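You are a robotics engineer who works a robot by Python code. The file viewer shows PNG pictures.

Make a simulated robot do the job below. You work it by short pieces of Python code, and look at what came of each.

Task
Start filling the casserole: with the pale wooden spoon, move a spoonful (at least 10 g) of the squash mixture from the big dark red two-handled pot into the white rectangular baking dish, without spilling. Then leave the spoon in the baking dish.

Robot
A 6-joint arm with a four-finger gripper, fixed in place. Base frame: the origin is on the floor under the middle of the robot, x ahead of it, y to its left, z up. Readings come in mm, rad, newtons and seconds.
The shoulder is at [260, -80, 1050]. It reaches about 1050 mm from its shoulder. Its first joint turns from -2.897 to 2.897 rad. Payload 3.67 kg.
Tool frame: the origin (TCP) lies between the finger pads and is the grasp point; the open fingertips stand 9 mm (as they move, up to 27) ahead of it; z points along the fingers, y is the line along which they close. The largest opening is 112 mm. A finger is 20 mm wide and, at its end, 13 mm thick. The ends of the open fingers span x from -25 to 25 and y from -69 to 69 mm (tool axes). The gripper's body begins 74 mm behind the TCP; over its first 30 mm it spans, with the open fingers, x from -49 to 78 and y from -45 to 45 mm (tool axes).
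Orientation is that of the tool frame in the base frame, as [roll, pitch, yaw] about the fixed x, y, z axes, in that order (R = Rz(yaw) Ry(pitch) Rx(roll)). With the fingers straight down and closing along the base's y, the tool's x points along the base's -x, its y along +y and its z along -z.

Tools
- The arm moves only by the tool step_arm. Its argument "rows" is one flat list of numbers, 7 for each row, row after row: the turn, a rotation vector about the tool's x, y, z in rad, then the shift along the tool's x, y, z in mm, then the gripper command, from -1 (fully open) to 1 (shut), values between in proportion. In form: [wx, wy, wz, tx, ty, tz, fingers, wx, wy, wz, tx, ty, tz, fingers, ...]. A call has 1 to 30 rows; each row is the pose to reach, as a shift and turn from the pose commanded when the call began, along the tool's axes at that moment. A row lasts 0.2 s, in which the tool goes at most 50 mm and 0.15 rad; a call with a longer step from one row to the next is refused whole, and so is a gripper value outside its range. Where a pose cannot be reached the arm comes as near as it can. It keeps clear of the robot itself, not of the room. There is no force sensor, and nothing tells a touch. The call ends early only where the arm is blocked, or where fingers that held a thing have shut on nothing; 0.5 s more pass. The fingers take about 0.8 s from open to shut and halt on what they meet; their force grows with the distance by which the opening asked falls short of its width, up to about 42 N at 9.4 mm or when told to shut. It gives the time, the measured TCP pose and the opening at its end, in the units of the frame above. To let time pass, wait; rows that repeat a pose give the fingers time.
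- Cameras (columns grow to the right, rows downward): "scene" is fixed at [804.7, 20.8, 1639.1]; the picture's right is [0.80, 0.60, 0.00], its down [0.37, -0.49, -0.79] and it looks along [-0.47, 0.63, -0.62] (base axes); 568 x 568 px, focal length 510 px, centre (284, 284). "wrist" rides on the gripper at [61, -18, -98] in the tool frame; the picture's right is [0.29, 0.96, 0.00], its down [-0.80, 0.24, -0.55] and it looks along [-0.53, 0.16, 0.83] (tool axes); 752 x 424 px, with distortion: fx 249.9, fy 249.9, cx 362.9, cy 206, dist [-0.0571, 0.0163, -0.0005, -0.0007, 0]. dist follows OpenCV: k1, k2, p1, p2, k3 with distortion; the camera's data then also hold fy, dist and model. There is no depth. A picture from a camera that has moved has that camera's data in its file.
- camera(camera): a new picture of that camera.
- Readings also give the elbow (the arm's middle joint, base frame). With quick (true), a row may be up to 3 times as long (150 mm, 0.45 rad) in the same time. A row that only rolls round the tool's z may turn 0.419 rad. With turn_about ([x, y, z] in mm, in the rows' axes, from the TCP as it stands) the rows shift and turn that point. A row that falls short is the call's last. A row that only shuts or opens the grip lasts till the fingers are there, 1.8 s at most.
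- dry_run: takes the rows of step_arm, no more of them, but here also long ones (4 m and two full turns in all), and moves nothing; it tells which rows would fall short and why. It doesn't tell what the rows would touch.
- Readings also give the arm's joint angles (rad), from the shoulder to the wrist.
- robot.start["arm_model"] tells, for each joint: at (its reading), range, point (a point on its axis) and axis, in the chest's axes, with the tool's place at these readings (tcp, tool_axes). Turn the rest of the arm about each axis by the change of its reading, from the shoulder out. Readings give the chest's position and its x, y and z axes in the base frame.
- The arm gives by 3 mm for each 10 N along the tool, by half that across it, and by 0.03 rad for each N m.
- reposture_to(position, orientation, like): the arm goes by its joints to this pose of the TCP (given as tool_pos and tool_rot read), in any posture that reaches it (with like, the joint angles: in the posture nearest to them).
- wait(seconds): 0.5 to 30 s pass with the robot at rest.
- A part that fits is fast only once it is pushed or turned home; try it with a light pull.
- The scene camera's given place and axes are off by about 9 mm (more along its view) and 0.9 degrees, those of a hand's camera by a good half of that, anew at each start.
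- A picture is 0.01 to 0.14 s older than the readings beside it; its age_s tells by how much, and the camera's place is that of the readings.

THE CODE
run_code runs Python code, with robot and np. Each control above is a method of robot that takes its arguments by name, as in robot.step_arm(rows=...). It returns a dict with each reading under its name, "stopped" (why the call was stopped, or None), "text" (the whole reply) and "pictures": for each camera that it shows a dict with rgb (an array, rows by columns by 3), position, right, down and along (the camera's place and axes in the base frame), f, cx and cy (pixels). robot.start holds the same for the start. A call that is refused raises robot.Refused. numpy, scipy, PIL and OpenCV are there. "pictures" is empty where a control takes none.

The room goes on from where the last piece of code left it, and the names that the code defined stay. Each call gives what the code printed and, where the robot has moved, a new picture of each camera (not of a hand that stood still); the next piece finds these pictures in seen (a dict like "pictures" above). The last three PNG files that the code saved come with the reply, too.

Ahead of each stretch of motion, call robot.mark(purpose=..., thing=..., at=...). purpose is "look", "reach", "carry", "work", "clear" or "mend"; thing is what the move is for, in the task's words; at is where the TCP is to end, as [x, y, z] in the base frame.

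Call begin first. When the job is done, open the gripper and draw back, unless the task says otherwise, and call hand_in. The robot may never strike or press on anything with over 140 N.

Request:
begin()

```text
The code runs in /workdir/runs/start0.
t: 0.0
tool_pos: [145.0, 393.7, 1203.2]
tool_rot: [3.141, -0.002, -3.141]
width: 112.1
joint angles: [-1.955, 0.154, 0.0, 1.581, 0.0, 1.407, 1.953]
elbow: [219.9, 16.4, 1465.2]
chest position: [261.3, 1.1, 1048.6]
chest axes: [[1.0, 0.0, -0.0009], [0.0, 1.0, -0.0007], [0.0009, 0.0007, 1.0]]
at 0 s; pictures: scene, wrist
```

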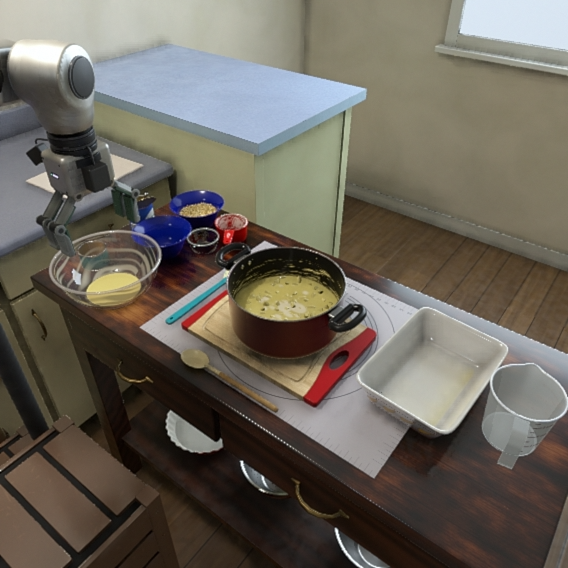

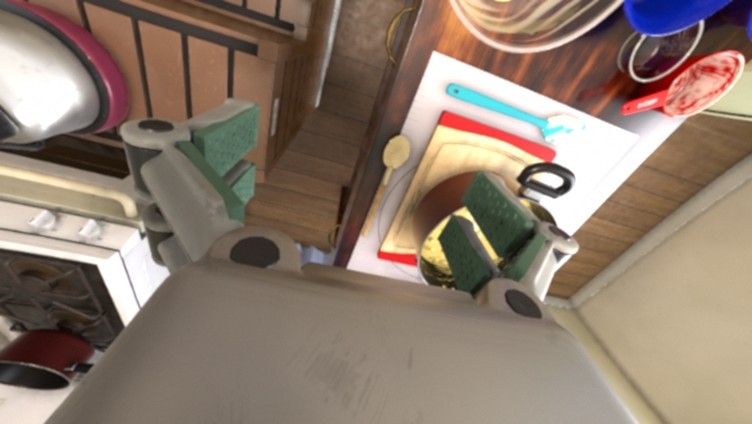

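```python
import numpy as np, cv2
from PIL import Image
s=robot.start
for k,v in s.items():
    if k!='pictures': print(k,':',v)
for c,p in s['pictures'].items():
    print(c,{k:v for k,v in p.items() if k!='rgb'})
sc=s['pictures']['scene']; w0=s['pictures']['wrist']
def crop(p,box,scale,name):
    im=Image.fromarray(np.asarray(p['rgb']).astype(np.uint8)).crop(box)
    im=im.resize((int(im.width*scale),int(im.height*scale)),Image.BICUBIC); im.save(name)
crop(sc,(130,210,410,440),4,'a.png')
crop(sc,(330,280,568,500),4,'b.png')
crop(w0,(330,30,650,310),3.5,'c.png')
```

```text
stopped : None
text : t: 0.0
tool_pos: [145.0, 393.7, 1203.2]
tool_rot: [3.141, -0.002, -3.141]
width: 112.1
joint angles: [-1.955, 0.154, 0.0, 1.581, 0.0, 1.407, 1.953]
elbow: [219.9, 16.4, 1465.2]
chest position: [261.3, 1.1, 1048.6]
chest axes: [[1.0, 0.0, -0.0009], [0.0, 1.0, -0.0007], [0.0009, 0.0007, 1.0]]
t : 0.0
tool_pos : [145.0, 393.7, 1203.2]
tool_rot : [3.141, -0.002, -3.141]
width : 112.1
joint angles : [-1.955, 0.154, 0.0, 1.581, 0.0, 1.407, 1.953]
elbow : [219.9, 16.4, 1465.2]
chest position : [261.3, 1.1, 1048.6]
chest axes : [[1.0, 0.0, -0.0009], [0.0, 1.0, -0.0007], [0.0009, 0.0007, 1.0]]
arm_model : {'at': [-1.95407, 0.15341, 0.0, 1.58109, 0.0, 1.40691, 1.95372], 'range': [[-2.86234, 2.86234], [-1.46608, 2.05949], [0.0, 0.0], [0.03491, 2.56563], [-2.86234, 2.86234], [-2.00713, 2.00713], [-3.00197, 3.00197]], 'point': [[-0.8, -80.6, -149.1], [-0.9, -80.7, 0.9], [-8.3, -62.8, 126.7], [-40.3, 15.8, 413.9], [-87.2, 131.9, 433.8], [-117.5, 391.7, 392.3], [-117.4, 391.8, 322.3]], 'axis': [[0.0009, 0.0007, -1.0], [-0.9274, -0.3739, -0.0011], [0.0, 0.0, 0.0], [-0.9274, -0.3739, -0.0011], [-0.3688, 0.9152, -0.1627], [-0.9275, -0.3739, -0.001], [0.0008, 0.0008, -1.0]], 'slides': [False, False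, False, False, False, False, False], 'tcp': [-117.3, 391.9, 155.8], 'tool_axes': [[-1.0, -0.0004, -0.0008], [-0.0004, 1.0, 0.0008], [0.0008, 0.0008, -1.0]]}
scene {'position': array([ 804.7,   20.8, 1639.1]), 'right': array([0.8005, 0.5993, 0.    ]), 'down': array([ 0.3693, -0.4933, -0.7876]), 'along': array([-0.472 ,  0.6305, -0.6162]), 'f': 509.7, 'cx': 284.0, 'cy': 284.0, 'age_s': 0.06}
wrist {'position': array([  86. ,  375.1, 1302. ]), 'right': array([-0.288 ,  0.9576, -0.0015]), 'down': array([0.7973, 0.2406, 0.5536]), 'along': array([ 0.5305,  0.1583, -0.8328]), 'f': 249.9, 'cx': 362.9, 'cy': 206.0, 'fy': 249.9, 'dist': array([-0.0571,  0.0163, -0.0005, -0.0007,  0.    ]), 'model': 'radial', 'age_s': 0.05}
at 0 s; pictures: a.png, b.png, c.png
```

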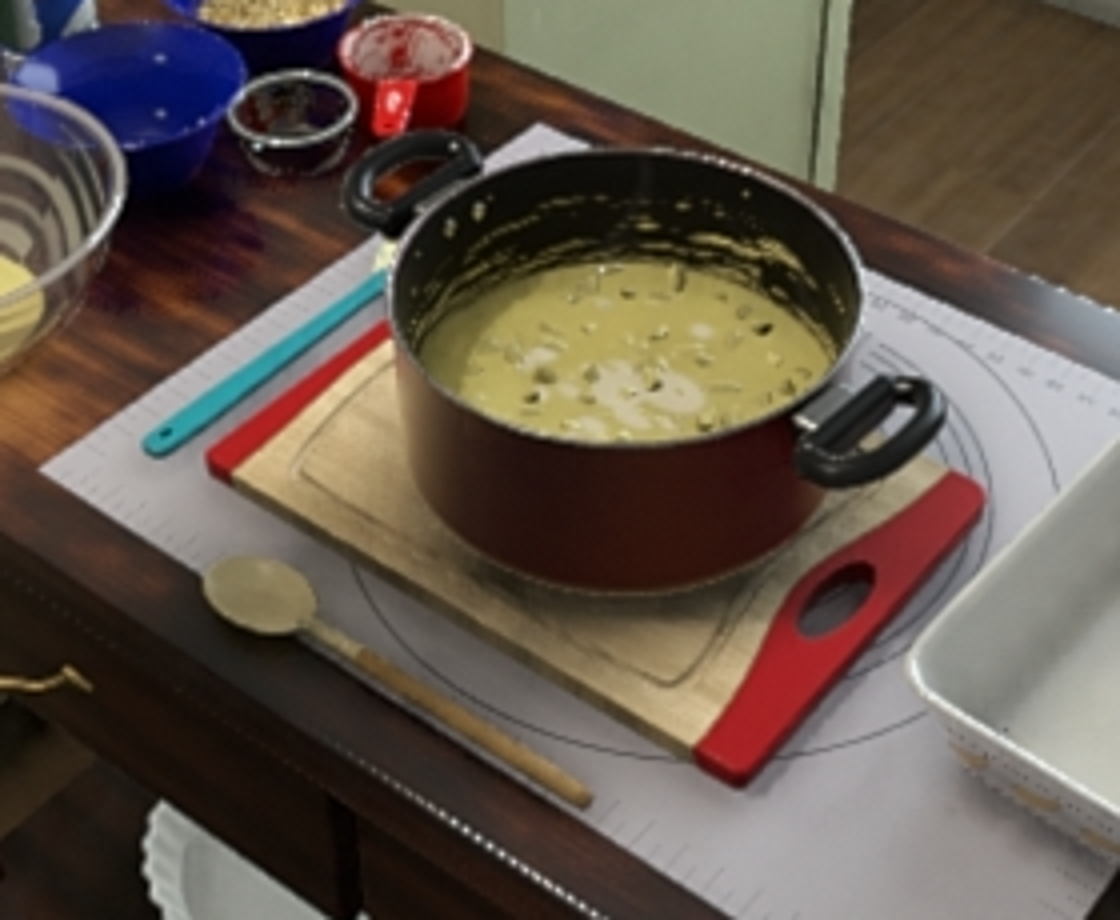

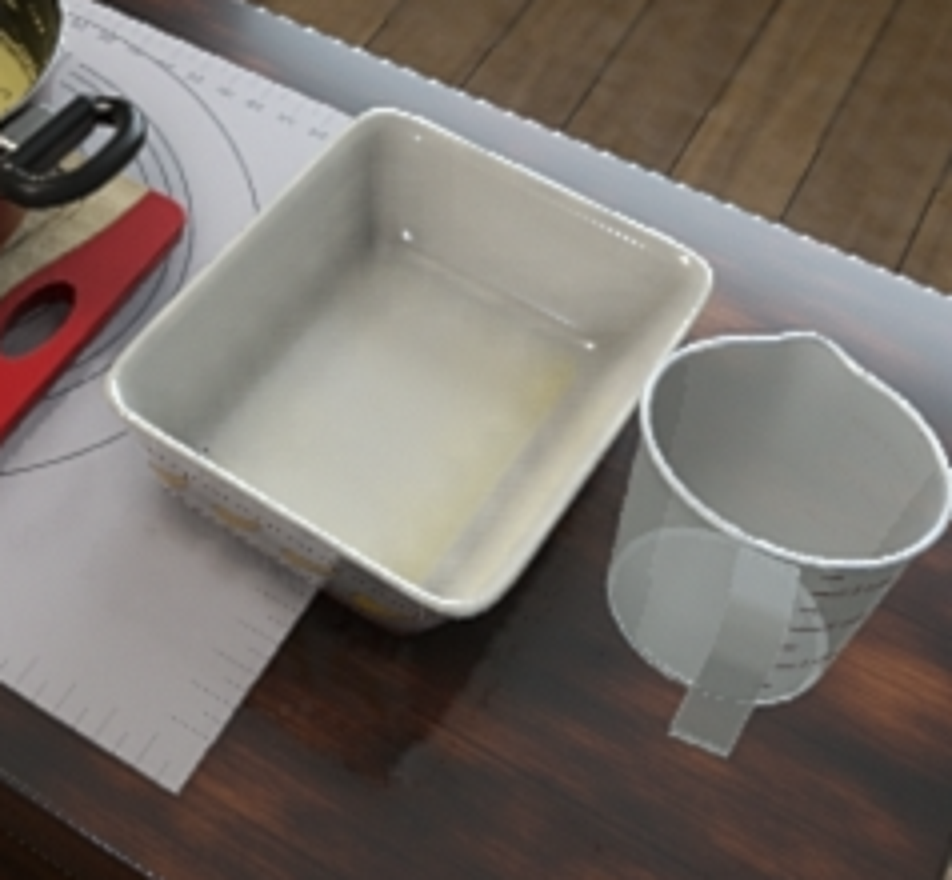

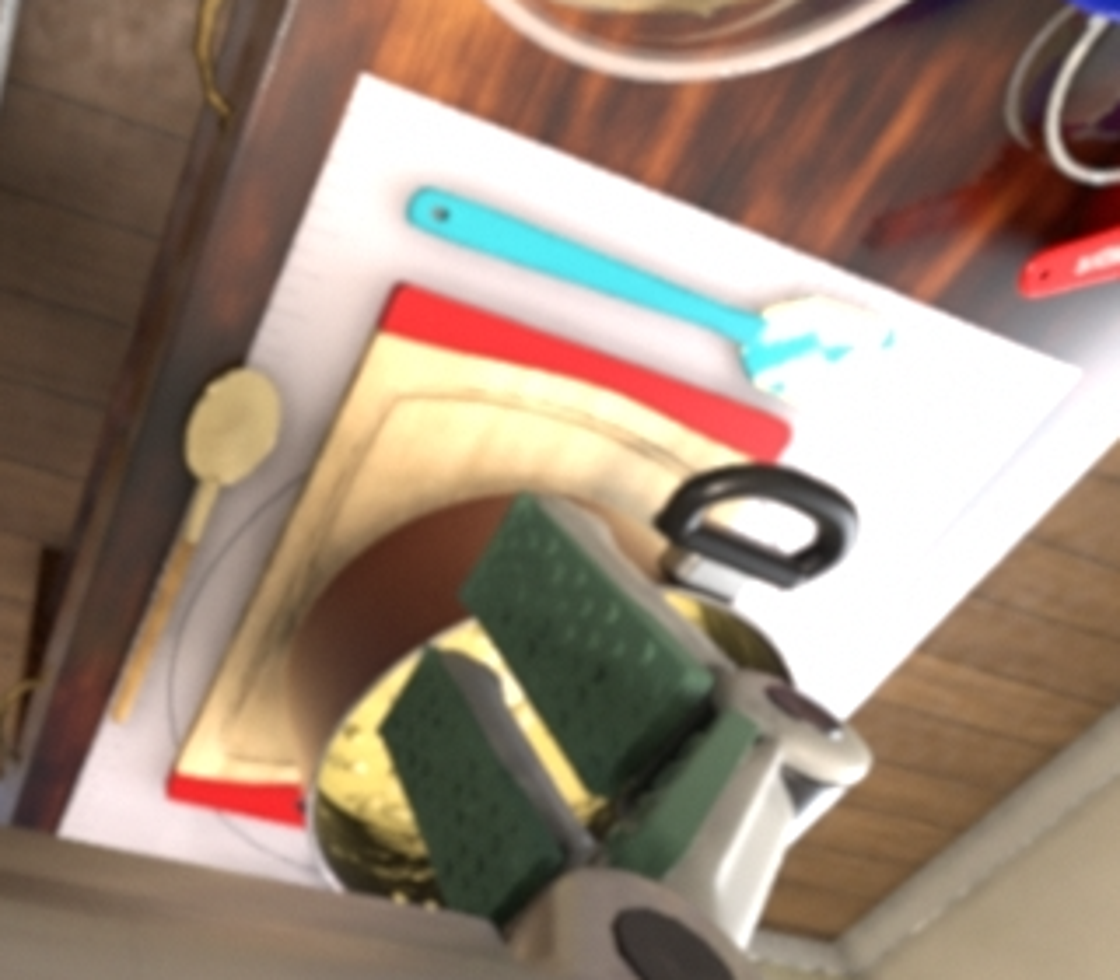

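```python
from scipy.spatial.transform import Rotation as Rot
np.set_printoptions(precision=2,suppress=True,linewidth=150)
def ray(p,uv):
    u,v=uv
    if 'dist' in p and p['dist'] is not None:
        K=np.array([[p['f'],0,p['cx']],[0,p.get('fy',p['f']),p['cy']],[0,0,1]])
        x,y=cv2.undistortPointsIter(np.array([[[u,v]]],float),K,np.array(p['dist'],float),None,None,(3,100,1e-9))[0,0] if hasattr(cv2,'undistortPointsIter') else cv2.undistortPoints(np.array([[[u,v]]],float),K,np.array(p['dist'],float))[0,0]
    else:
        x=(u-p['cx'])/p['f']; y=(v-p['cy'])/p['f']
    d=np.array(p['along'])+x*np.array(p['right'])+y*np.array(p['down'])
    return np.array(p['position'],float), d/np.linalg.norm(d)
def proj(p,X):
    X=np.atleast_2d(X)-np.array(p['position'])
    z=X@np.array(p['along']); x=X@np.array(p['right'])/z; y=X@np.array(p['down'])/z
    if 'dist' in p and p['dist'] is not None:
        k1,k2,p1,p2,k3=p['dist']; r2=x*x+y*y; k=1+k1*r2+k2*r2*r2+k3*r2**3
        x,y=x*k+2*p1*x*y+p2*(r2+2*x*x), y*k+p1*(r2+2*y*y)+2*p2*x*y
    return np.stack([p['cx']+p['f']*x,p['cy']+p['f']*y],1)
def onz(p,uv,z):
    o,d=ray(p,uv); return o+d*(z-o[2])/d[2]
def tri(*obs):
    A=np.zeros((3,3));b=np.zeros(3);rs=[]
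    for p,uv in obs:
        o,d=ray(p,uv);M=np.eye(3)-np.outer(d,d);A+=M;b+=M@o;rs.append((o,M))
    X=np.linalg.solve(A,b)
    return X,[round(float(np.linalg.norm(M@(X-o))),1) for o,M in rs]
A_=lambda x,y:(130+x/4-0.5,210+y/4-0.5)
B_=lambda x,y:(330+x/4-0.5,280+y/4-0.5)
C_=lambda x,y:(330+x/3.5-0.5,30+y/3.5-0.5)
prs={'matFL':(A_(40,469),C_(362,72)),'matBL':(A_(540,122),C_(1080,372)),'spathole':(A_(164,433),C_(440,214)),
'spoonend':(A_(590,801),C_(118,721)),'neck':(A_(308,622),C_(211,483)),'color':(A_(358,655),C_(190,541)),'bowlc':(A_(259,595),C_(232,426)),
'matFR':(B_(177,793),C_(58,835)),'boardFL':(A_(232,474),C_(380,332)),'boardFR':(A_(696,750),C_(174,772))}
for k,(a,c) in prs.items(): print(k,*tri((sc,a),(w0,c)))
```

```text
matFL [ 66.26 478.24 885.83] [5.3, 5.3]
matBL [ 68.96 907.82 874.67] [12.6, 12.6]
spathole [105.47 533.17 892.16] [5.9, 5.9]
spoonend [435.69 485.09 876.49] [5.9, 5.9]
neck [259.8  483.16 884.51] [6.2, 6.2]
color [294.91 482.95 884.75] [5.1, 5.1]
bowlc [227.06 482.19 884.49] [5.8, 5.8]
matFR [629.35 499.62 809.2 ] [16.3, 16.3]
boardFL [160.37 530.39 893.71] [6.4, 6.4]
boardFR [461.55 532.05 884.03] [6.9, 6.9]
at 0 s; pictures: none, as the robot has not moved
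```

```python
from scipy.optimize import least_squares
def adj(p,dp,dr):
    q=dict(p);R=Rot.from_rotvec(dr).as_matrix()
    q['position']=np.array(p['position'])+dp
    for k in('right','down','along'): q[k]=R@np.array(p[k])
    return q
names=list(prs)
hz={'matFL':0,'matBL':0,'matFR':0}
def res(x):
    s_=adj(sc,x[0:3],x[3:6]);w_=adj(w0,x[6:9],x[9:12]);zt=x[12]
    r=list(x[0:3]/6)+list(x[3:6]/0.009)+list(x[6:9]/3)+list(x[9:12]/0.005)
    for i,k in enumerate(names):
        X=x[13+3*i:16+3*i]
        r+=list((proj(s_,X)[0]-prs[k][0])/0.7)
        if k!='matFR': r+=list((proj(w_,X)[0]-prs[k][1])/0.7)
        if k in hz: r.append((X[2]-zt)/0.3)
    return np.array(r)
x0=np.r_[np.zeros(12),880,np.concatenate([tri((sc,prs[k][0]),(w0,prs[k][1]))[0] for k in names])]
o=least_squares(res,x0,x_scale='jac');x=o.x
print(o.cost,x[:3],np.degrees(x[3:6]),x[6:9],np.degrees(x[9:12]),x[12],np.sqrt(np.diag(np.linalg.inv(o.jac.T@o.jac)))[12])
for i,k in enumerate(names): print(k,x[13+3*i:16+3*i])
sA=adj(sc,x[0:3],x[3:6])
rim=[A_(*q) for q in [(391,300),(420,218),(520,168),(650,150),(780,182),(862,290),(835,370),(740,428),(620,443),(500,422),(420,368)]]
for z in(990,1000,1010,1020):
    P=np.array([onz(sA,q,z) for q in rim]);f=least_squares(lambda c:np.hypot(P[:,0]-c[0],P[:,1]-c[1])-c[2],[330,650,110]);print(z,f.x,f.cost)
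for z in(940,960): print(z,[onz(sA,B_(*q),z) for q in [(100,385),(378,100),(725,268),(468,628)]])
```

```text
2.547697146373278 [ 1.66 -0.61 -4.26] [-0.56 -0.54  0.1 ] [-0.41  0.15  1.06] [ 0.15  0.02 -0.04] 856.388490649155 8.074783497724601
matFL [ 62.25 482.   856.39]
matBL [ 68.59 914.92 856.38]
spathole [104.23 538.03 866.64]
spoonend [443.5  483.83 863.1 ]
neck [264.84 483.44 866.02]
color [300.78 482.79 867.62]
bowlc [231.18 482.88 864.65]
matFR [652.   475.16 856.39]
boardFL [161.88 533.66 871.28]
boardFR [469.29 531.44 871.4 ]
990 [322.26 674.09 120.24] 10.958603370965553
1000 [329.77 663.95 118.37] 10.621354593459431
1010 [337.27 653.81 116.51] 10.289376617844894
1020 [344.78 643.67 114.64] 9.96266944412254
940 [array([544.75, 579.04, 940.  ]), array([560.76, 832.25, 940.  ]), array([743.52, 819.04, 940.  ]), array([726.  , 558.28, 940.  ])]
960 [array([552.28, 562.96, 960.  ]), array([567.83, 808.87, 960.  ]), array([745.33, 796.05, 960.  ]), array([728.31, 542.79, 960.  ])]
at 0 s; pictures: none, as the robot has not moved
```

```python
from scipy.spatial.transform import Slerp
from scipy.interpolate import CubicSpline, PchipInterpolator
class S: pass
S.p=np.array(s['tool_pos'],float); S.R=Rot.from_euler('xyz',s['tool_rot']); S.g=-1.0
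def gw(w): return float(np.clip(1-2*w/112,-1,1))
def mkrows(poses):
    rows=[]
    for p,R,g in poses:
        rows+=list((S.R.inv()*R).as_rotvec())+list(S.R.inv().apply(np.array(p)-S.p))+[g]
    return [float(v) for v in rows]
log=[]
def run(poses,**kw):
    r=robot.step_arm(rows=mkrows(poses),**kw)
    S.p,S.R,S.g=np.array(poses[-1][0],float),poses[-1][1],poses[-1][2]
    log.append(r);print(r['text']);print('stopped',r['stopped'])
    print('err',np.array(r['tool_pos'])-S.p,np.degrees((Rot.from_euler('xyz',r['tool_rot'])*S.R.inv()).as_rotvec()))
    return r
def ease(t): return t*t*(3-2*t)
def line(p,R,g,n):
    sl=Slerp([0,1],Rot.concatenate([S.R,R]))
    return [(S.p+(np.array(p)-S.p)*ease(i/n),sl(ease(i/n)),S.g+(g-S.g)*i/n) for i in range(1,n+1)]
def ori(az,pitch=0,roll=0):
    # tool x at azimuth az, pitched down by pitch, rolled about tool x; fingers down at zero
    return Rot.from_euler('ZYX',[az,pitch,180+roll],degrees=True)
print(ori(180).as_matrix(), S.R.as_matrix())
robot.mark(purpose='reach',thing='pale wooden spoon',at=[400,483,885])
r=run(line([400,478,1090],ori(180),gw(60),9))
```

```text
[[-1.  0.  0.]
 [ 0.  1.  0.]
 [ 0.  0. -1.]] [[-1. -0. -0.]
 [-0.  1.  0.]
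 [ 0.  0. -1.]]
t: 3.0
tool_pos: [400.1, 477.5, 1090.4]
tool_rot: [3.141, -0.001, -3.139]
width: 60.1
joint angles: [-1.447, 0.403, 0.0, 1.532, 0.0, 1.204, 1.443]
elbow: [282.5, 117.7, 1425.6]
joints allow a turn about the tool's z of: [1.571, -4.363]
chest position: [261.6, 1.5, 1048.5]
chest axes: [[1.0, 0.0, -0.0011], [0.0, 1.0, -0.0011], [0.0011, 0.0011, 1.0]]
stopped None
err [ 0.1 -0.5  0.4] [0.03 0.06 0.15]
at 3 s; pictures: scene, wrist
```

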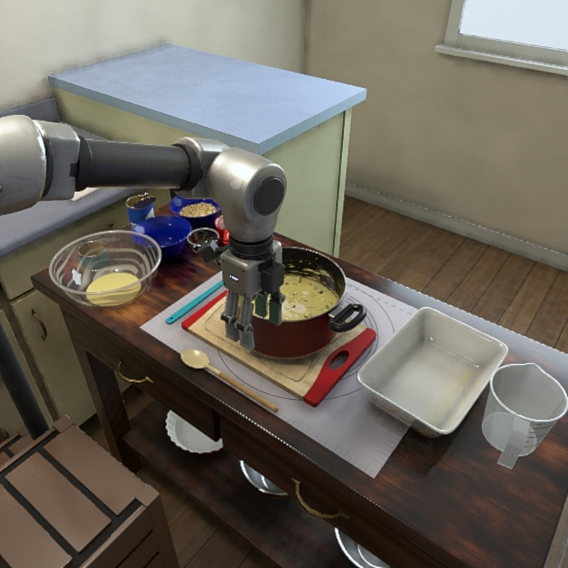

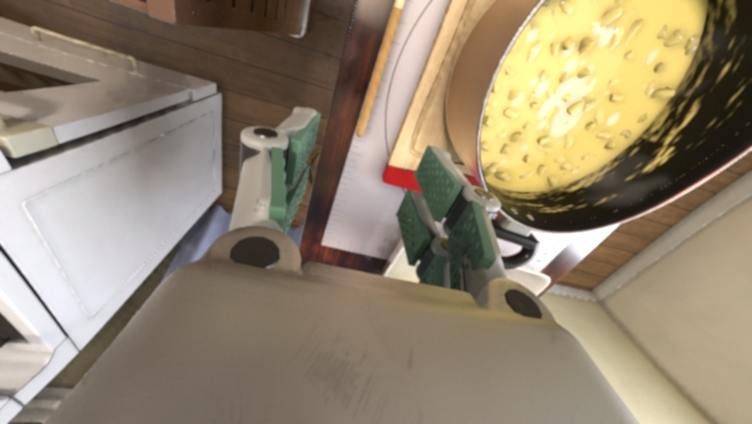

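```python
w1=seen['wrist'];s1=seen['scene'];r1=r
print({k:v for k,v in w1.items() if k!='rgb'})
crop(w1,(300,0,560,300),4,'a.png')
crop(w1,(440,0,752,310),3.5,'b.png')
crop(s1,(170,220,320,420),5,'c.png')
```

```text
{'position': array([ 338.6,  458.1, 1187.5]), 'right': array([-0.29,  0.96,  0.  ]), 'down': array([0.8 , 0.24, 0.55]), 'along': array([ 0.53,  0.16, -0.83]), 'f': 249.9, 'cx': 362.9, 'cy': 206.0, 'fy': 249.9, 'dist': array([-0.06,  0.02, -0.  , -0.  ,  0.  ]), 'model': 'radial', 'age_s': 0.047}
at 3 s; pictures: a.png, b.png, c.png
```

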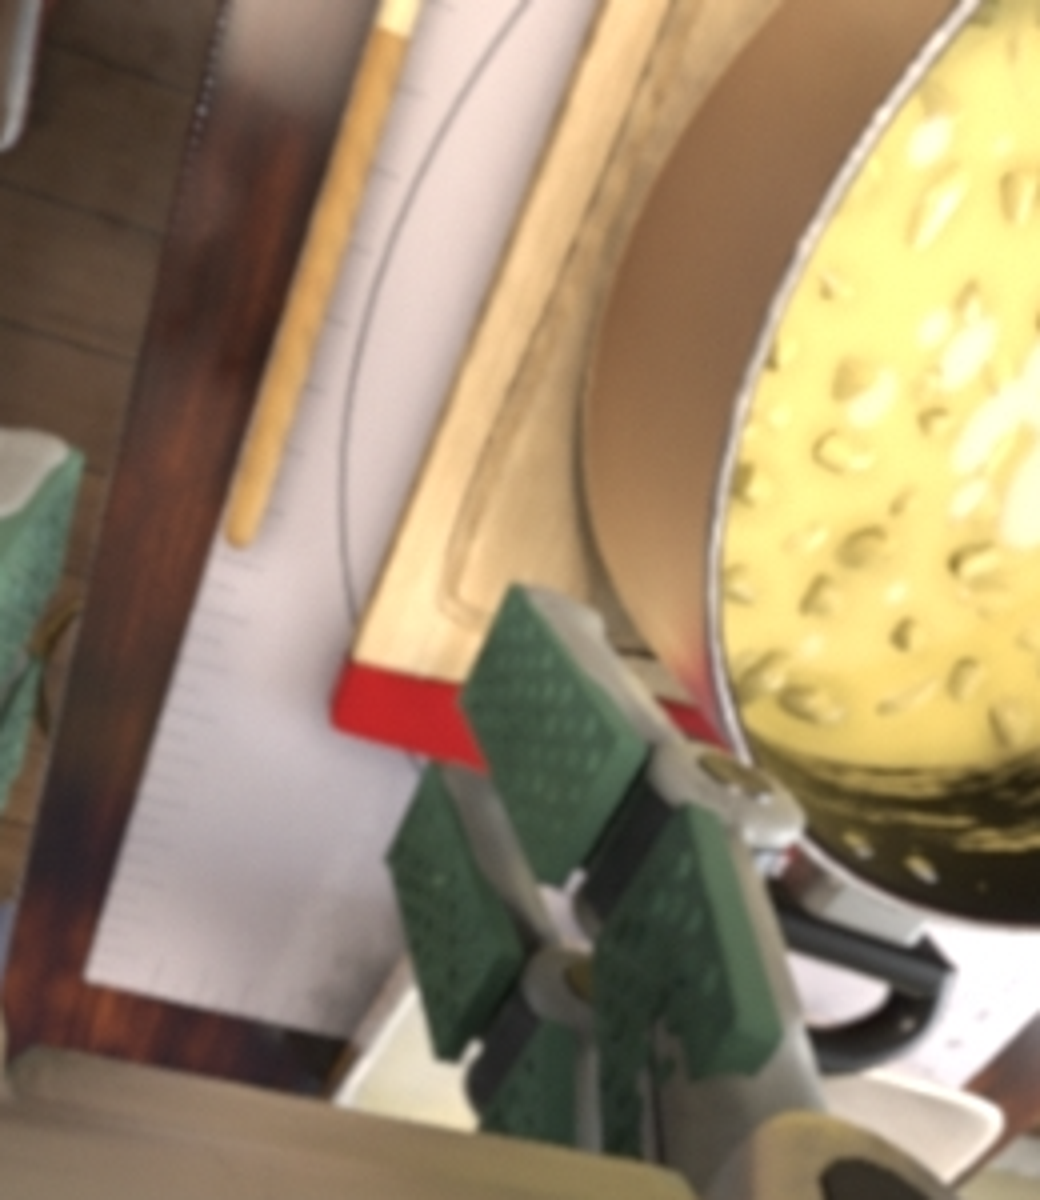

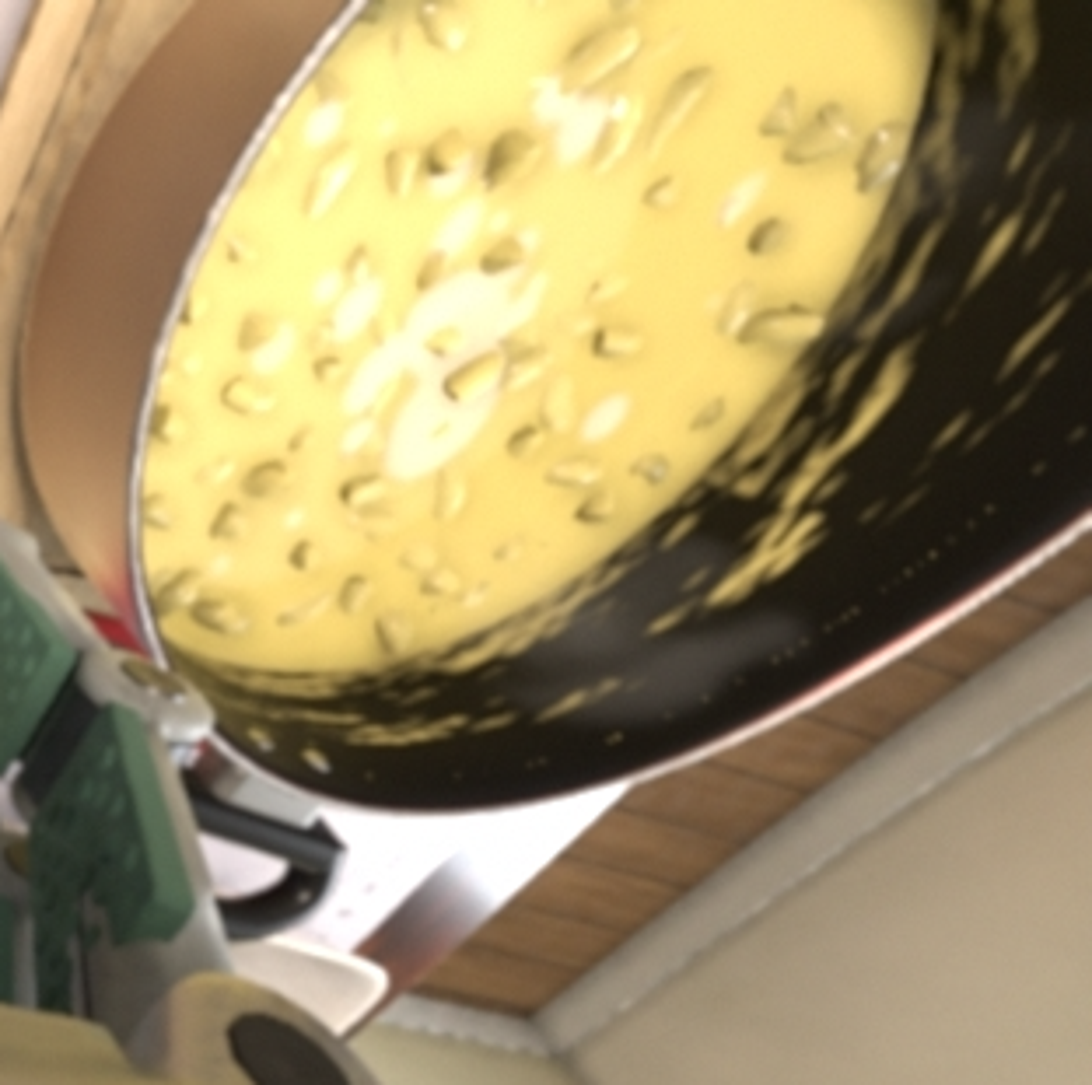

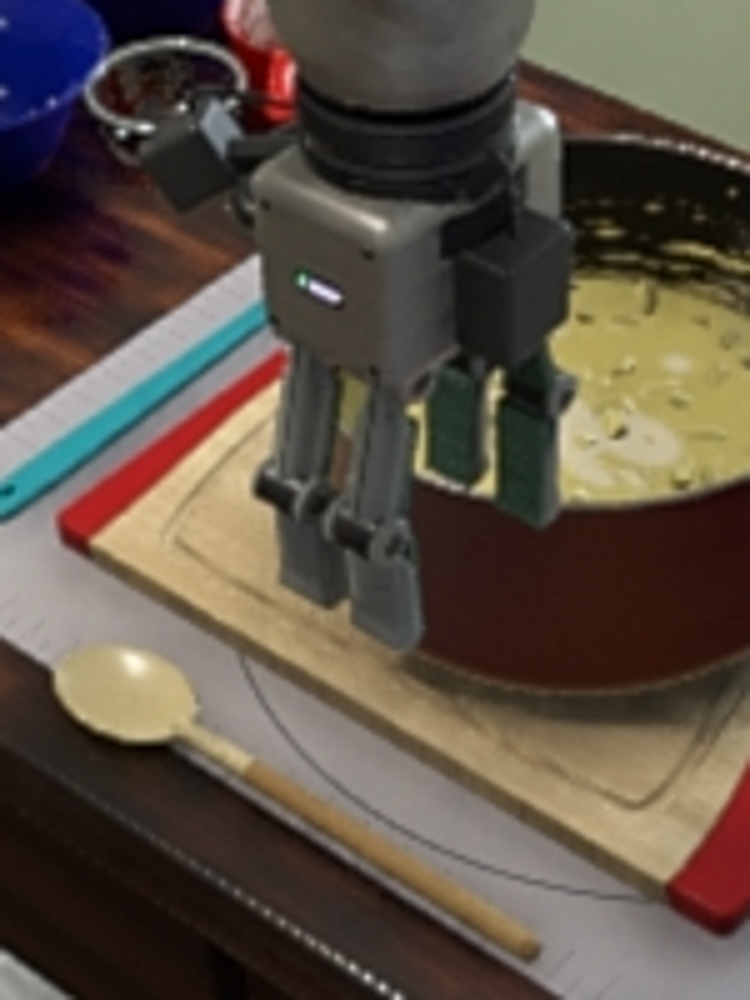

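```python
D_=lambda x,y:(300+x/4-0.5,y/4-0.5)
E_=lambda x,y:(440+x/3.5-0.5,y/3.5-0.5)
F_=lambda x,y:(170+x/5-0.5,220+y/5-0.5)
W={'w0':(w0,Rot.from_euler('xyz',s['tool_rot'])),'w1':(w1,Rot.from_euler('xyz',r1['tool_rot']))}
obs={k:{'s':v[0],'w0':v[1]} for k,v in prs.items()}
del obs['matFR']['w0']
obs['matFR']['w1']=D_(86,980);obs['spoonend']['w1']=D_(238,546);obs['color']['w1']=D_(393,34);obs['boardFR']['w1']=D_(352,661)
obs['chunk1']={'s':A_(657,385),'w1':E_(360,492)}
obs['chunk2']={'s':A_(702,331),'w1':E_(605,418)}
obs['dishBR']={'s':B_(709,268),'w1':E_(384,975)}
del obs['chunk1']
rimobs={'s':rim,'w1':[E_(*q) for q in[(355,8),(275,110),(213,215),(160,350),(135,490),(143,610),(250,775),(430,812),(620,780),(800,705),(950,615),(1080,527)]],
 'w0':[C_(*q) for q in[(420,648),(360,693),(320,755),(311,810),(325,865)]]}
mixobs={'s':[A_(*q) for q in[(425,338),(470,298),(540,272),(620,260),(700,266),(770,292),(825,338)]],'w1':[E_(*q) for q in[(935,30),(915,140),(865,255),(790,365),(690,480),(580,575),(450,645),(330,670),(220,660)]]}
def cams(x):
    C={'s':adj(sc,x[0:3],x[3:6])}
    for j,(k,(p,R)) in enumerate(W.items()):
        n=x[20+6*j:26+6*j]
        C[k]=adj(p,R.apply(x[6:9])+n[:3],R.apply(x[9:12])+n[3:])
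    return C
def solve():
    global names
    names=list(obs);n0=20+6*len(W)
    def res(x):
        C=cams(x);zt=x[12]
        r=list(x[0:3]/6)+list(x[3:6]/0.009)+list(x[6:9]/3)+list(x[9:12]/0.005)
        for j in range(len(W)): r+=list(x[20+6*j:23+6*j]/0.6)+list(x[23+6*j:26+6*j]/0.0015)
        for i,k in enumerate(names):
            X=x[n0+3*i:n0+3+3*i]
            for c,uv in obs[k].items(): r+=list((proj(C[c],X)[0]-uv)/0.6)
            if k in hz: r.append((X[2]-zt-hz[k])/0.3)
        for ob,z,rad in((rimobs,x[15],x[16]),(mixobs,x[17],x[18])):
            for c,L in ob.items():
                for uv in L:
                    P=onz(C[c],uv,z);r.append((np.hypot(P[0]-x[13],P[1]-x[14])-rad)/1.8)
        r.append((x[16]-x[18]-3)/2);r.append(x[19])
        return np.array(r)
    C0=cams(np.zeros(n0))
    x0=np.r_[np.zeros(12),860,330,660,1000,118,940,114,0,np.zeros(6*len(W)),np.concatenate([tri(*[(C0[c],uv) for c,uv in obs[k].items()])[0] for k in names])]
    o=least_squares(res,x0,x_scale='jac',loss='soft_l1',f_scale=1.5);x=o.x;sd=np.sqrt(np.diag(np.linalg.inv(o.jac.T@o.jac)))
    C=cams(x)
    print('cost',o.cost,'scene',x[:3],np.degrees(x[3:6]),'wrist',x[6:9],np.degrees(x[9:12]));print('table',x[12],sd[12],'pot',x[13:19],sd[13:19])
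    P={}
    for i,k in enumerate(names):
        P[k]=x[n0+3*i:n0+3+3*i];print(k,P[k],sd[n0+3*i:n0+3+3*i],{c:proj(C[c],P[k])[0]-uv for c,uv in obs[k].items()})
    return x,C,P
X,C,P=solve()
```

```text
cost 58.977550940991115 scene [-5.29 -0.31 -8.35] [-0.23 -0.75  0.35] wrist [-1.17  0.07 -1.62] [ 0.02  0.27 -0.19]
table 859.0694557160672 4.338981324803491 pot [317.35 672.38 992.14 120.35 915.02 117.76] [3.45 3.82 3.89 1.05 4.59 1.79]
matFL [ 61.46 480.22 859.05] [3.66 3.51 4.34] {'s': array([-0.21, -0.26]), 'w0': array([-0.04,  0.14])}
matBL [ 65.63 910.28 859.07] [4.16 5.47 4.35] {'s': array([-0.18,  0.46]), 'w0': array([0.2 , 0.19])}
spathole [102.8  536.45 868.25] [3.59 3.65 4.67] {'s': array([ 0.44, -0.32]), 'w0': array([-0.3 , -0.25])}
spoonend [439.79 483.66 865.43] [3.31 3.25 4.39] {'s': array([-0.03,  0.04]), 'w0': array([-0.06,  0.05]), 'w1': array([ 0.06, -0.01])}
neck [262.67 482.53 868.16] [3.44 3.38 4.34] {'s': array([-0.08,  0.06]), 'w0': array([0.08, 0.06])}
color [297.88 482.58 869.59] [3.33 3.22 4.32] {'s': array([ 0.41, -0.49]), 'w0': array([-0.04, -0.47]), 'w1': array([-0.23,  0.05])}
bowlc [229.28 481.87 866.7 ] [3.45 3.39 4.35] {'s': array([ 0.05, -0.03]), 'w0': array([-0.04, -0.03])}
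matFR [646.94 475.83 859.09] [3.78 3.43 4.34] {'s': array([-0.14,  0.27]), 'w1': array([0.28, 0.04])}
boardFL [160.18 532.11 873.26] [3.51 3.53 4.44] {'s': array([ 0.19, -0.15]), 'w0': array([-0.15, -0.12])}
boardFR [464.54 531.6  873.13] [3.37 3.37 4.44] {'s': array([-0.26,  0.13]), 'w0': array([ 0.45, -0.03]), 'w1': array([-0.11,  0.18])}
chunk2 [320.63 737.87 919.25] [3.54 5.23 5.28] {'s': array([ 0.06, -0.15]), 'w1': array([-0.06, -0.04])}
dishBR [ 693.15 1095.15  746.48] [5.18 9.53 8.17] {'s': array([  0.25, -15.06]), 'w1': array([-1.05, -0.56])}
at 3 s; pictures: none, as the robot has not moved
```

```python
del obs['dishBR']; obs['dishBL']={'s':B_(380,110),'w1':E_(384,975)}
X,C,P=solve()
def mosaic(items,name,scale):
    ims=[]
    for p,box in items:
        im=Image.fromarray(np.asarray(p['rgb']).astype(np.uint8)).crop(box);ims.append(np.array(im.resize((im.width*scale,im.height*scale),Image.BICUBIC)))
    Image.fromarray(np.hstack(ims)).save(name)
mosaic([(w0,(180,90,280,230)),(w0,(430,160,530,300))],'a.png',6)
mosaic([(w1,(250,95,350,235)),(w1,(385,135,485,275))],'b.png',6)
for nm,p,rr,half,tz in(('w0',C['w0'],s,56,9),('w1',C['w1'],r1,30,23)):
    R=Rot.from_euler('xyz',rr['tool_rot'])
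    for y in(-half,half):
        print(nm,y,[proj(p,np.array(rr['tool_pos'])+R.apply([xx,y,tz]))[0] for xx in(25,5,-5,-25)])
```

```text
cost 18.25369581709708 scene [-2.44  3.54 -6.53] [-0.55 -0.52  0.27] wrist [-0.58 -0.85 -1.38] [-0.19  0.05 -0.15]
table 860.437871502632 4.236616662368891 pot [318.58 672.6  992.77 120.37 915.67 117.78] [3.26 3.87 3.83 1.04 4.54 1.79]
matFL [ 62.31 480.68 860.44] [3.49 3.6  4.24] {'s': array([-0.09,  0.14]), 'w0': array([0.1 , 0.04])}
matBL [ 67.   910.69 860.43] [3.97 5.55 4.25] {'s': array([-0.15,  0.06]), 'w0': array([0.06, 0.13])}
spathole [103.76 536.47 870.47] [3.42 3.72 4.55] {'s': array([ 0.33, -0.26]), 'w0': array([-0.24, -0.19])}
spoonend [440.46 483.79 866.58] [3.12 3.35 4.31] {'s': array([ 0.06, -0.06]), 'w0': array([-0.08, -0.08]), 'w1': array([-0.  ,  0.01])}
neck [263.25 482.78 869.73] [3.26 3.48 4.27] {'s': array([-0.1 ,  0.08]), 'w0': array([0.09, 0.08])}
color [298.86 482.82 870.93] [3.14 3.32 4.2 ] {'s': array([ 0.56, -0.36]), 'w0': array([-0.11, -0.33]), 'w1': array([-0.18, -0.04])}
bowlc [229.87 482.12 868.41] [3.27 3.49 4.28] {'s': array([ 0.01, -0.01]), 'w0': array([-0.01, -0.01])}
matFR [647.64 475.42 860.44] [3.57 3.49 4.23] {'s': array([ 0.05, -0.02]), 'w1': array([-0.03, -0.06])}
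boardFL [160.96 532.29 875.06] [3.34 3.62 4.35] {'s': array([ 0.11, -0.09]), 'w0': array([-0.09, -0.07])}
boardFR [465.37 531.67 874.13] [3.18 3.45 4.36] {'s': array([-0.16, -0.01]), 'w0': array([ 0.39, -0.24]), 'w1': array([-0.19,  0.23])}
chunk2 [321.32 739.22 918.86] [3.38 5.26 5.25] {'s': array([ 0.13, -0.33]), 'w1': array([-0.12, -0.09])}
dishBL [553.82 843.82 925.28] [3.71 5.23 4.65] {'s': array([ 0.01, -0.02]), 'w1': array([-0.01, -0.01])}
w0 -56 [array([254.83, 104.58]), array([251.84, 148.29]), array([250.63, 167.38]), array([248.67, 200.99])]
w0 56 [array([488.97, 174.49]), array([468.46, 206.85]), array([459.26, 221.23]), array([442.68, 246.95])]
w1 -30 [array([320.9 , 119.69]), array([312.99, 157.21]), array([309.53, 173.86]), array([303.42, 203.58])]
w1 30 [array([435.15, 154.22]), array([419.46, 186.56]), array([412.4 , 201.03]), array([399.66, 227.03])]
at 3 s; pictures: a.png, b.png
```

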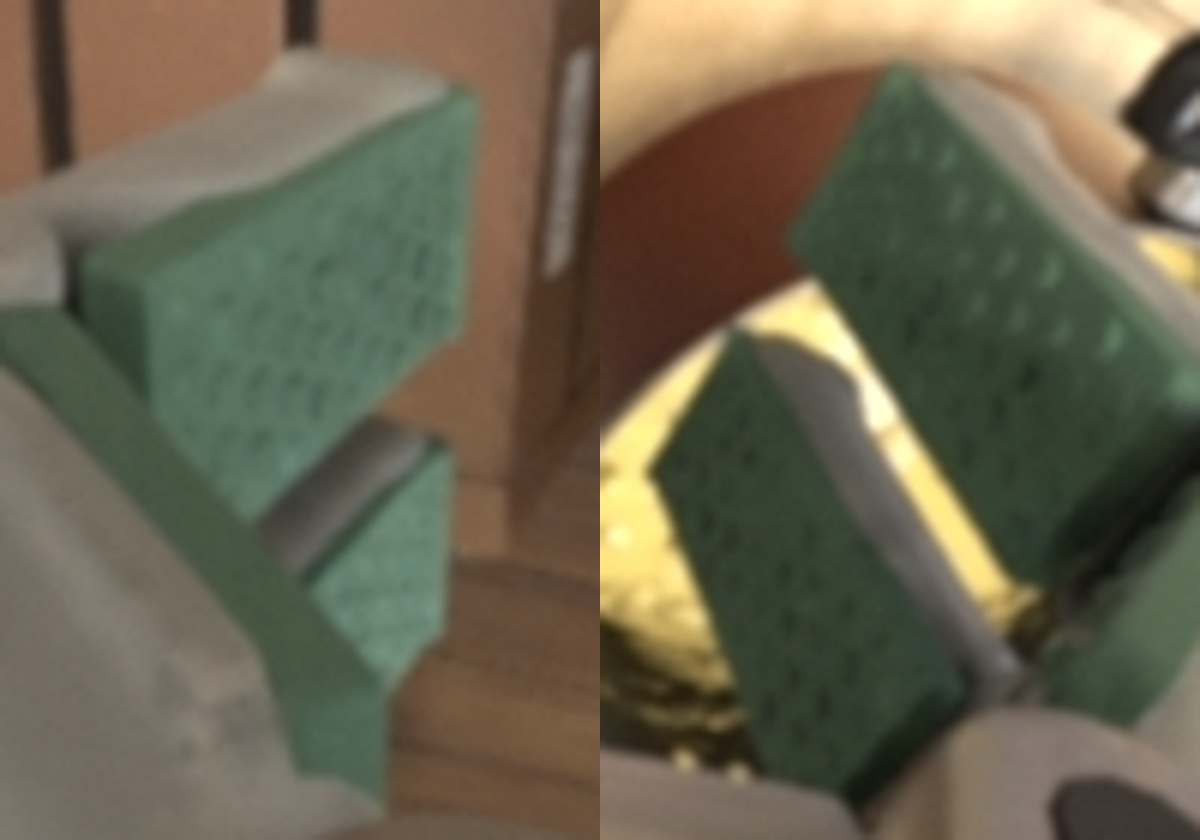

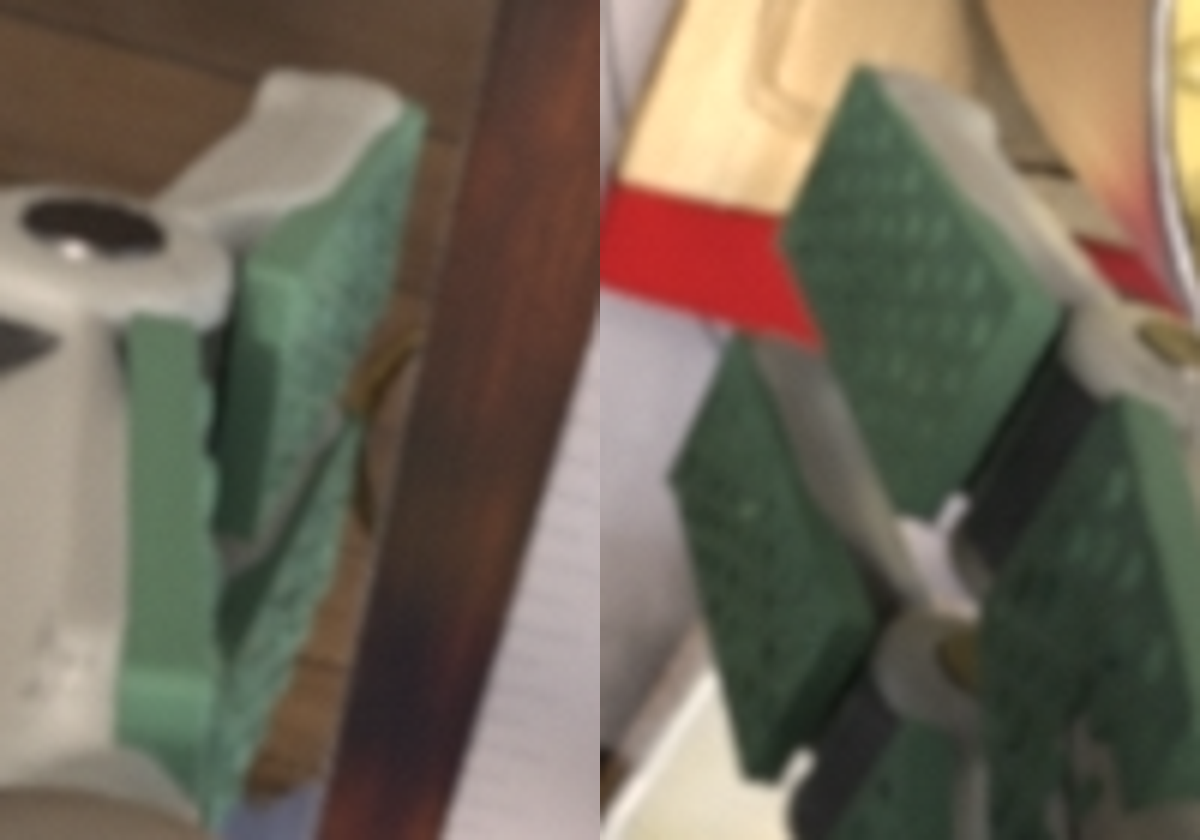

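```python
RR={'w0':s,'w1':r1}
# (camera, reading key, side, x index, uv)
fing=[]
for k,side,L in(('w0',-1,[(259.2,104.2),(256.7,145),(254.8,162.8),(253.3,194.8)]),('w0',1,[(479,169.5),(460.3,200),(451.5,213.7),(437,237.8)]),
  ('w1',-1,[(320.3,112),(314.2,146.5),None,(304.5,193.2)]),('w1',1,[(427.8,144.8),(414,174.5),None,(395.7,214)])):
    for i,uv in enumerate(L):
        if uv: fing.append((k,k,side,i,uv))
for i,uv in enumerate([F_(428,477),F_(468,490),F_(497,507),F_(537,525)]): fing.append(('s','w1',1,i,uv))
def solve():
    global names
    names=list(obs);n0=20+6*len(W);n1=n0+3*len(names);keys=list(W)
    def res(x):
        C=cams(x);zt=x[12]
        r=list(x[0:3]/7)+list(x[3:6]/0.009)+list(x[6:9]/4)+list(x[9:12]/0.005)
        for j in range(len(W)): r+=list(x[20+6*j:23+6*j]/0.6)+list(x[23+6*j:26+6*j]/0.0015)
        for i,k in enumerate(names):
            X=x[n0+3*i:n0+3+3*i]
            for c,uv in obs[k].items(): r+=list((proj(C[c],X)[0]-uv)/0.5)
            if k in hz: r.append((X[2]-zt-hz[k])/0.3)
        for ob,z,rad in((rimobs,x[15],x[16]),(mixobs,x[17],x[18])):
            for c,L in ob.items():
                for uv in L:
                    P=onz(C[c],uv,z);r.append((np.hypot(P[0]-x[13],P[1]-x[14])-rad)/1.8)
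        r.append((x[16]-x[18]-3)/2);r.append(x[19])
        xo,xi,dh=x[n1:n1+3];tz=x[n1+3:]
        r+=[(xo-24.7)/0.5,(xi-5)/0.7,dh/0.5,(tz[0]-9)/0.5]+list((tz[1:]-24)/5)
        for c,k,side,i,uv in fing:
            T=np.array(RR[k]['tool_pos'])+W[k][1].apply([[xo,xi,-xi,-xo][i],side*(RR[k]['width']/2+dh),tz[keys.index(k)]])
            if c=='s': cam=C['s']
            else: cam=adj(W[k][0],W[k][1].apply(x[6:9]),W[k][1].apply(x[9:12]))
            r+=list((proj(cam,T)[0]-uv)/1.0)
        return np.array(r)
    C0=cams(np.zeros(n0))
    x0=np.r_[np.zeros(12),860,330,660,1000,118,940,114,0,np.zeros(6*len(W)),np.concatenate([tri(*[(C0[c],uv) for c,uv in obs[k].items()])[0] for k in names]),25,5,0,9,[24]*(len(W)-1)]
    o=least_squares(res,x0,x_scale='jac',loss='soft_l1',f_scale=1.5);x=o.x;sd=np.sqrt(np.diag(np.linalg.inv(o.jac.T@o.jac)))
    C=cams(x)
    print('cost',o.cost,'scene',x[:3],np.degrees(x[3:6]),'wrist',x[6:9],np.degrees(x[9:12]));print('table',x[12],sd[12],'pot',x[13:19],sd[13:19]);print('fing',x[n1:],o.fun[-2*len(fing):])
    P={}
    for i,k in enumerate(names):
        P[k]=x[n0+3*i:n0+3+3*i];print(k,P[k],sd[n0+3*i:n0+3+3*i],{c:proj(C[c],P[k])[0]-uv for c,uv in obs[k].items()})
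    return x,C,P
for k in W: print(k,W[k][1].inv().apply(W[k][0]['position']-np.array(RR[k]['tool_pos'])),W[k][1].inv().apply(W[k][0]['along'])*100)
X,C,P=solve()
```

```text
w0 [ 59.21 -18.51 -98.69] [-53.23  15.75  83.18]
w1 [ 61.65 -19.18 -97.05] [-53.1   15.95  83.22]
cost 39.43784631666003 scene [-2.55  3.58 -1.54] [-0.41 -0.36  0.23] wrist [  1.44   0.1  -10.31] [-0.26 -0.03 -0.01]
table 869.9316272451857 2.25960571067803 pot [ 317.79  673.67 1001.71  120.43  924.95  117.67] [1.16 1.86 1.76 0.96 2.75 1.74]
fing [25.03  5.37  0.34  9.03 30.18] [-0.01 -0.93 -0.5  -1.48  0.06  0.05 -0.48 -0.56  0.7  -0.81  1.1  -0.89  0.9   0.25  0.48  0.58  0.93  2.75  0.07  1.81  0.89 -1.27 -2.48  1.39
 -1.96  1.05 -1.21  0.1  -0.69 -1.32  0.38  0.81 -0.39  0.03  0.99  1.32]
matFL [ 61.03 482.31 869.92] [1.55 1.38 2.26] {'s': array([-0.25,  0.03]), 'w0': array([0.11, 0.13])}
matBL [ 66.37 912.37 869.94] [2.01 3.65 2.28] {'s': array([-0.02,  0.22]), 'w0': array([0.08, 0.03])}
spathole [102.48 538.2  879.37] [1.43 1.6  2.67] {'s': array([ 0.28, -0.22]), 'w0': array([-0.2 , -0.16])}
spoonend [439.3  484.69 875.55] [1.07 1.11 2.29] {'s': array([-0.01, -0.05]), 'w0': array([-0.09, -0.11]), 'w1': array([0.03, 0.06])}
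neck [262.07 484.23 878.45] [1.22 1.3  2.29] {'s': array([-0.14,  0.11]), 'w0': array([0.14, 0.11])}
color [297.63 484.04 879.8 ] [1.02 1.01 2.27] {'s': array([ 0.43, -0.35]), 'w0': array([-0.12, -0.33]), 'w1': array([-0.15, -0.01])}
bowlc [228.64 483.65 877.11] [1.23 1.29 2.3 ] {'s': array([-0.04,  0.03]), 'w0': array([0.03, 0.03])}
matFR [646.26 475.69 869.93] [1.87 1.47 2.26] {'s': array([ 0.06, -0.03]), 'w1': array([-0.04, -0.07])}
boardFL [159.73 533.93 883.88] [1.3  1.46 2.41] {'s': array([ 0.07, -0.06]), 'w0': array([-0.06, -0.05])}
boardFR [464.29 532.47 883.21] [1.17 1.26 2.34] {'s': array([-0.16, -0.02]), 'w0': array([ 0.36, -0.28]), 'w1': array([-0.17,  0.26])}
chunk2 [320.68 739.79 928.41] [1.29 3.36 3.28] {'s': array([ 0.13, -0.33]), 'w1': array([-0.11, -0.09])}
dishBL [552.96 843.44 935.25] [1.88 3.32 2.68] {'s': array([ 0.04, -0.15]), 'w1': array([-0.08, -0.05])}
at 3 s; pictures: none, as the robot has not moved
```

```python
robot.mark(purpose='reach',thing='pale wooden spoon',at=[408,484,897])
r2=run(line([408,484.5,945],ori(180),gw(36),6))
```

```text
t: 4.7
tool_pos: [407.7, 480.7, 947.1]
tool_rot: [3.141, 0.006, -3.138]
width: 36.1
joint angles: [-1.438, 0.553, 0.0, 1.696, -0.007, 0.89, 1.44]
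elbow: [294.0, 175.1, 1390.3]
joints allow a turn about the tool's z of: [1.571, -4.363]
chest position: [262.2, 1.7, 1049.1]
chest axes: [[1.0, 0.0, -0.0011], [0.0, 1.0, -0.0012], [0.0011, 0.0012, 1.0]]
stopped None
err [-0.3 -3.8  2.1] [ 0.03 -0.34  0.21]
at 5 s; pictures: scene, wrist
```

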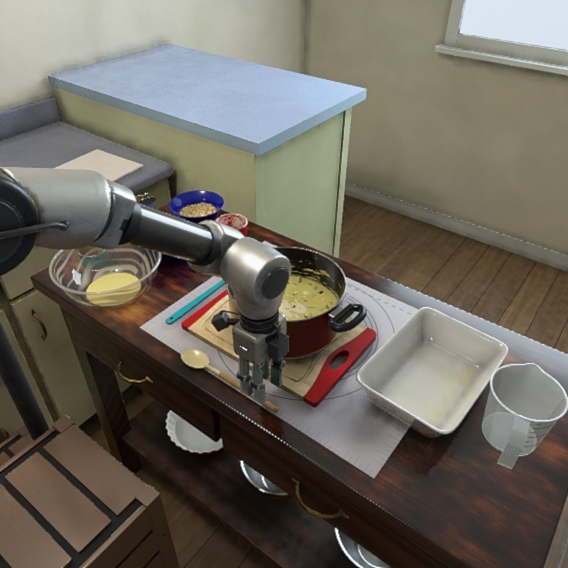

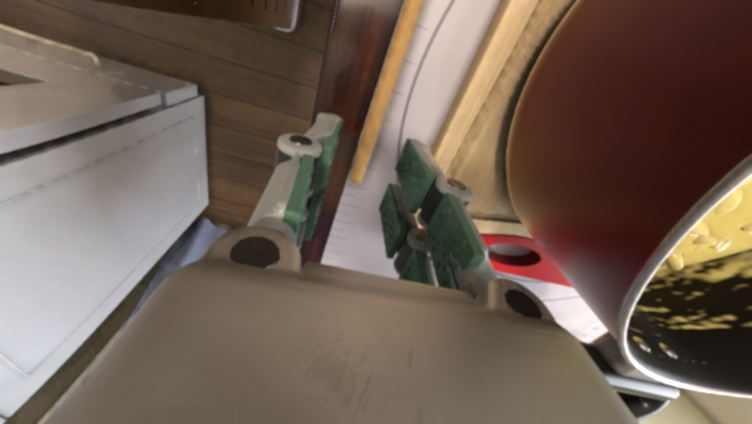

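```python
w2=seen['wrist'];s2=seen['scene']
am=s['arm_model']
def fk(r):
    q=np.array(r['joint angles'])-np.array(am['at']);R=np.eye(3);t=np.zeros(3)
    for i in range(7):
        a=np.array(am['axis'][i]);
        if not a.any(): continue
        Ri=Rot.from_rotvec(a/np.linalg.norm(a)*q[i]).as_matrix();p=np.array(am['point'][i])
        t=t+R@(p-Ri@p);R=R@Ri
    Cx=np.array(r['chest axes']).T
    return Cx@(R@np.array(am['tcp'])+t)+r['chest position'],Rot.from_matrix(Cx@R@np.array(am['tool_axes']).T)
for rr,w in((s,w0),(r1,w1),(r2,w2)):
    R=Rot.from_euler('xyz',rr['tool_rot'])
    print(rr['tool_pos'],fk(rr)[0],w['position']-R.apply([61,-18,-98]),R.inv().apply(w['along'])*100)
q=robot.camera(camera='wrist');print({k:v for k,v in q.items() if k!='pictures'},q['pictures']['wrist']['position'])
crop(s2,(190,230,380,430),5,'a.png')
crop(w2,(290,60,490,290),5,'b.png')
crop(w2,(470,100,752,424),3.5,'c.png')
```

```text
[145.0, 393.7, 1203.2] [ 143.67  393.09 1203.98] [ 146.79  393.19 1203.89] [-53.23  15.75  83.18]
[400.1, 477.5, 1090.4] [ 399.45  477.24 1090.6 ] [ 399.45  476.32 1089.45] [-53.1   15.95  83.22]
[407.7, 480.7, 947.1] [407.13 482.15 948.77] [407.42 479.88 947.68] [-53.04  15.98  83.26]
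{'stopped': None, 'text': 'taken', 'taken': ''} [ 345.9  461.6 1045.3]
at 5 s; pictures: a.png, b.png, c.png
```

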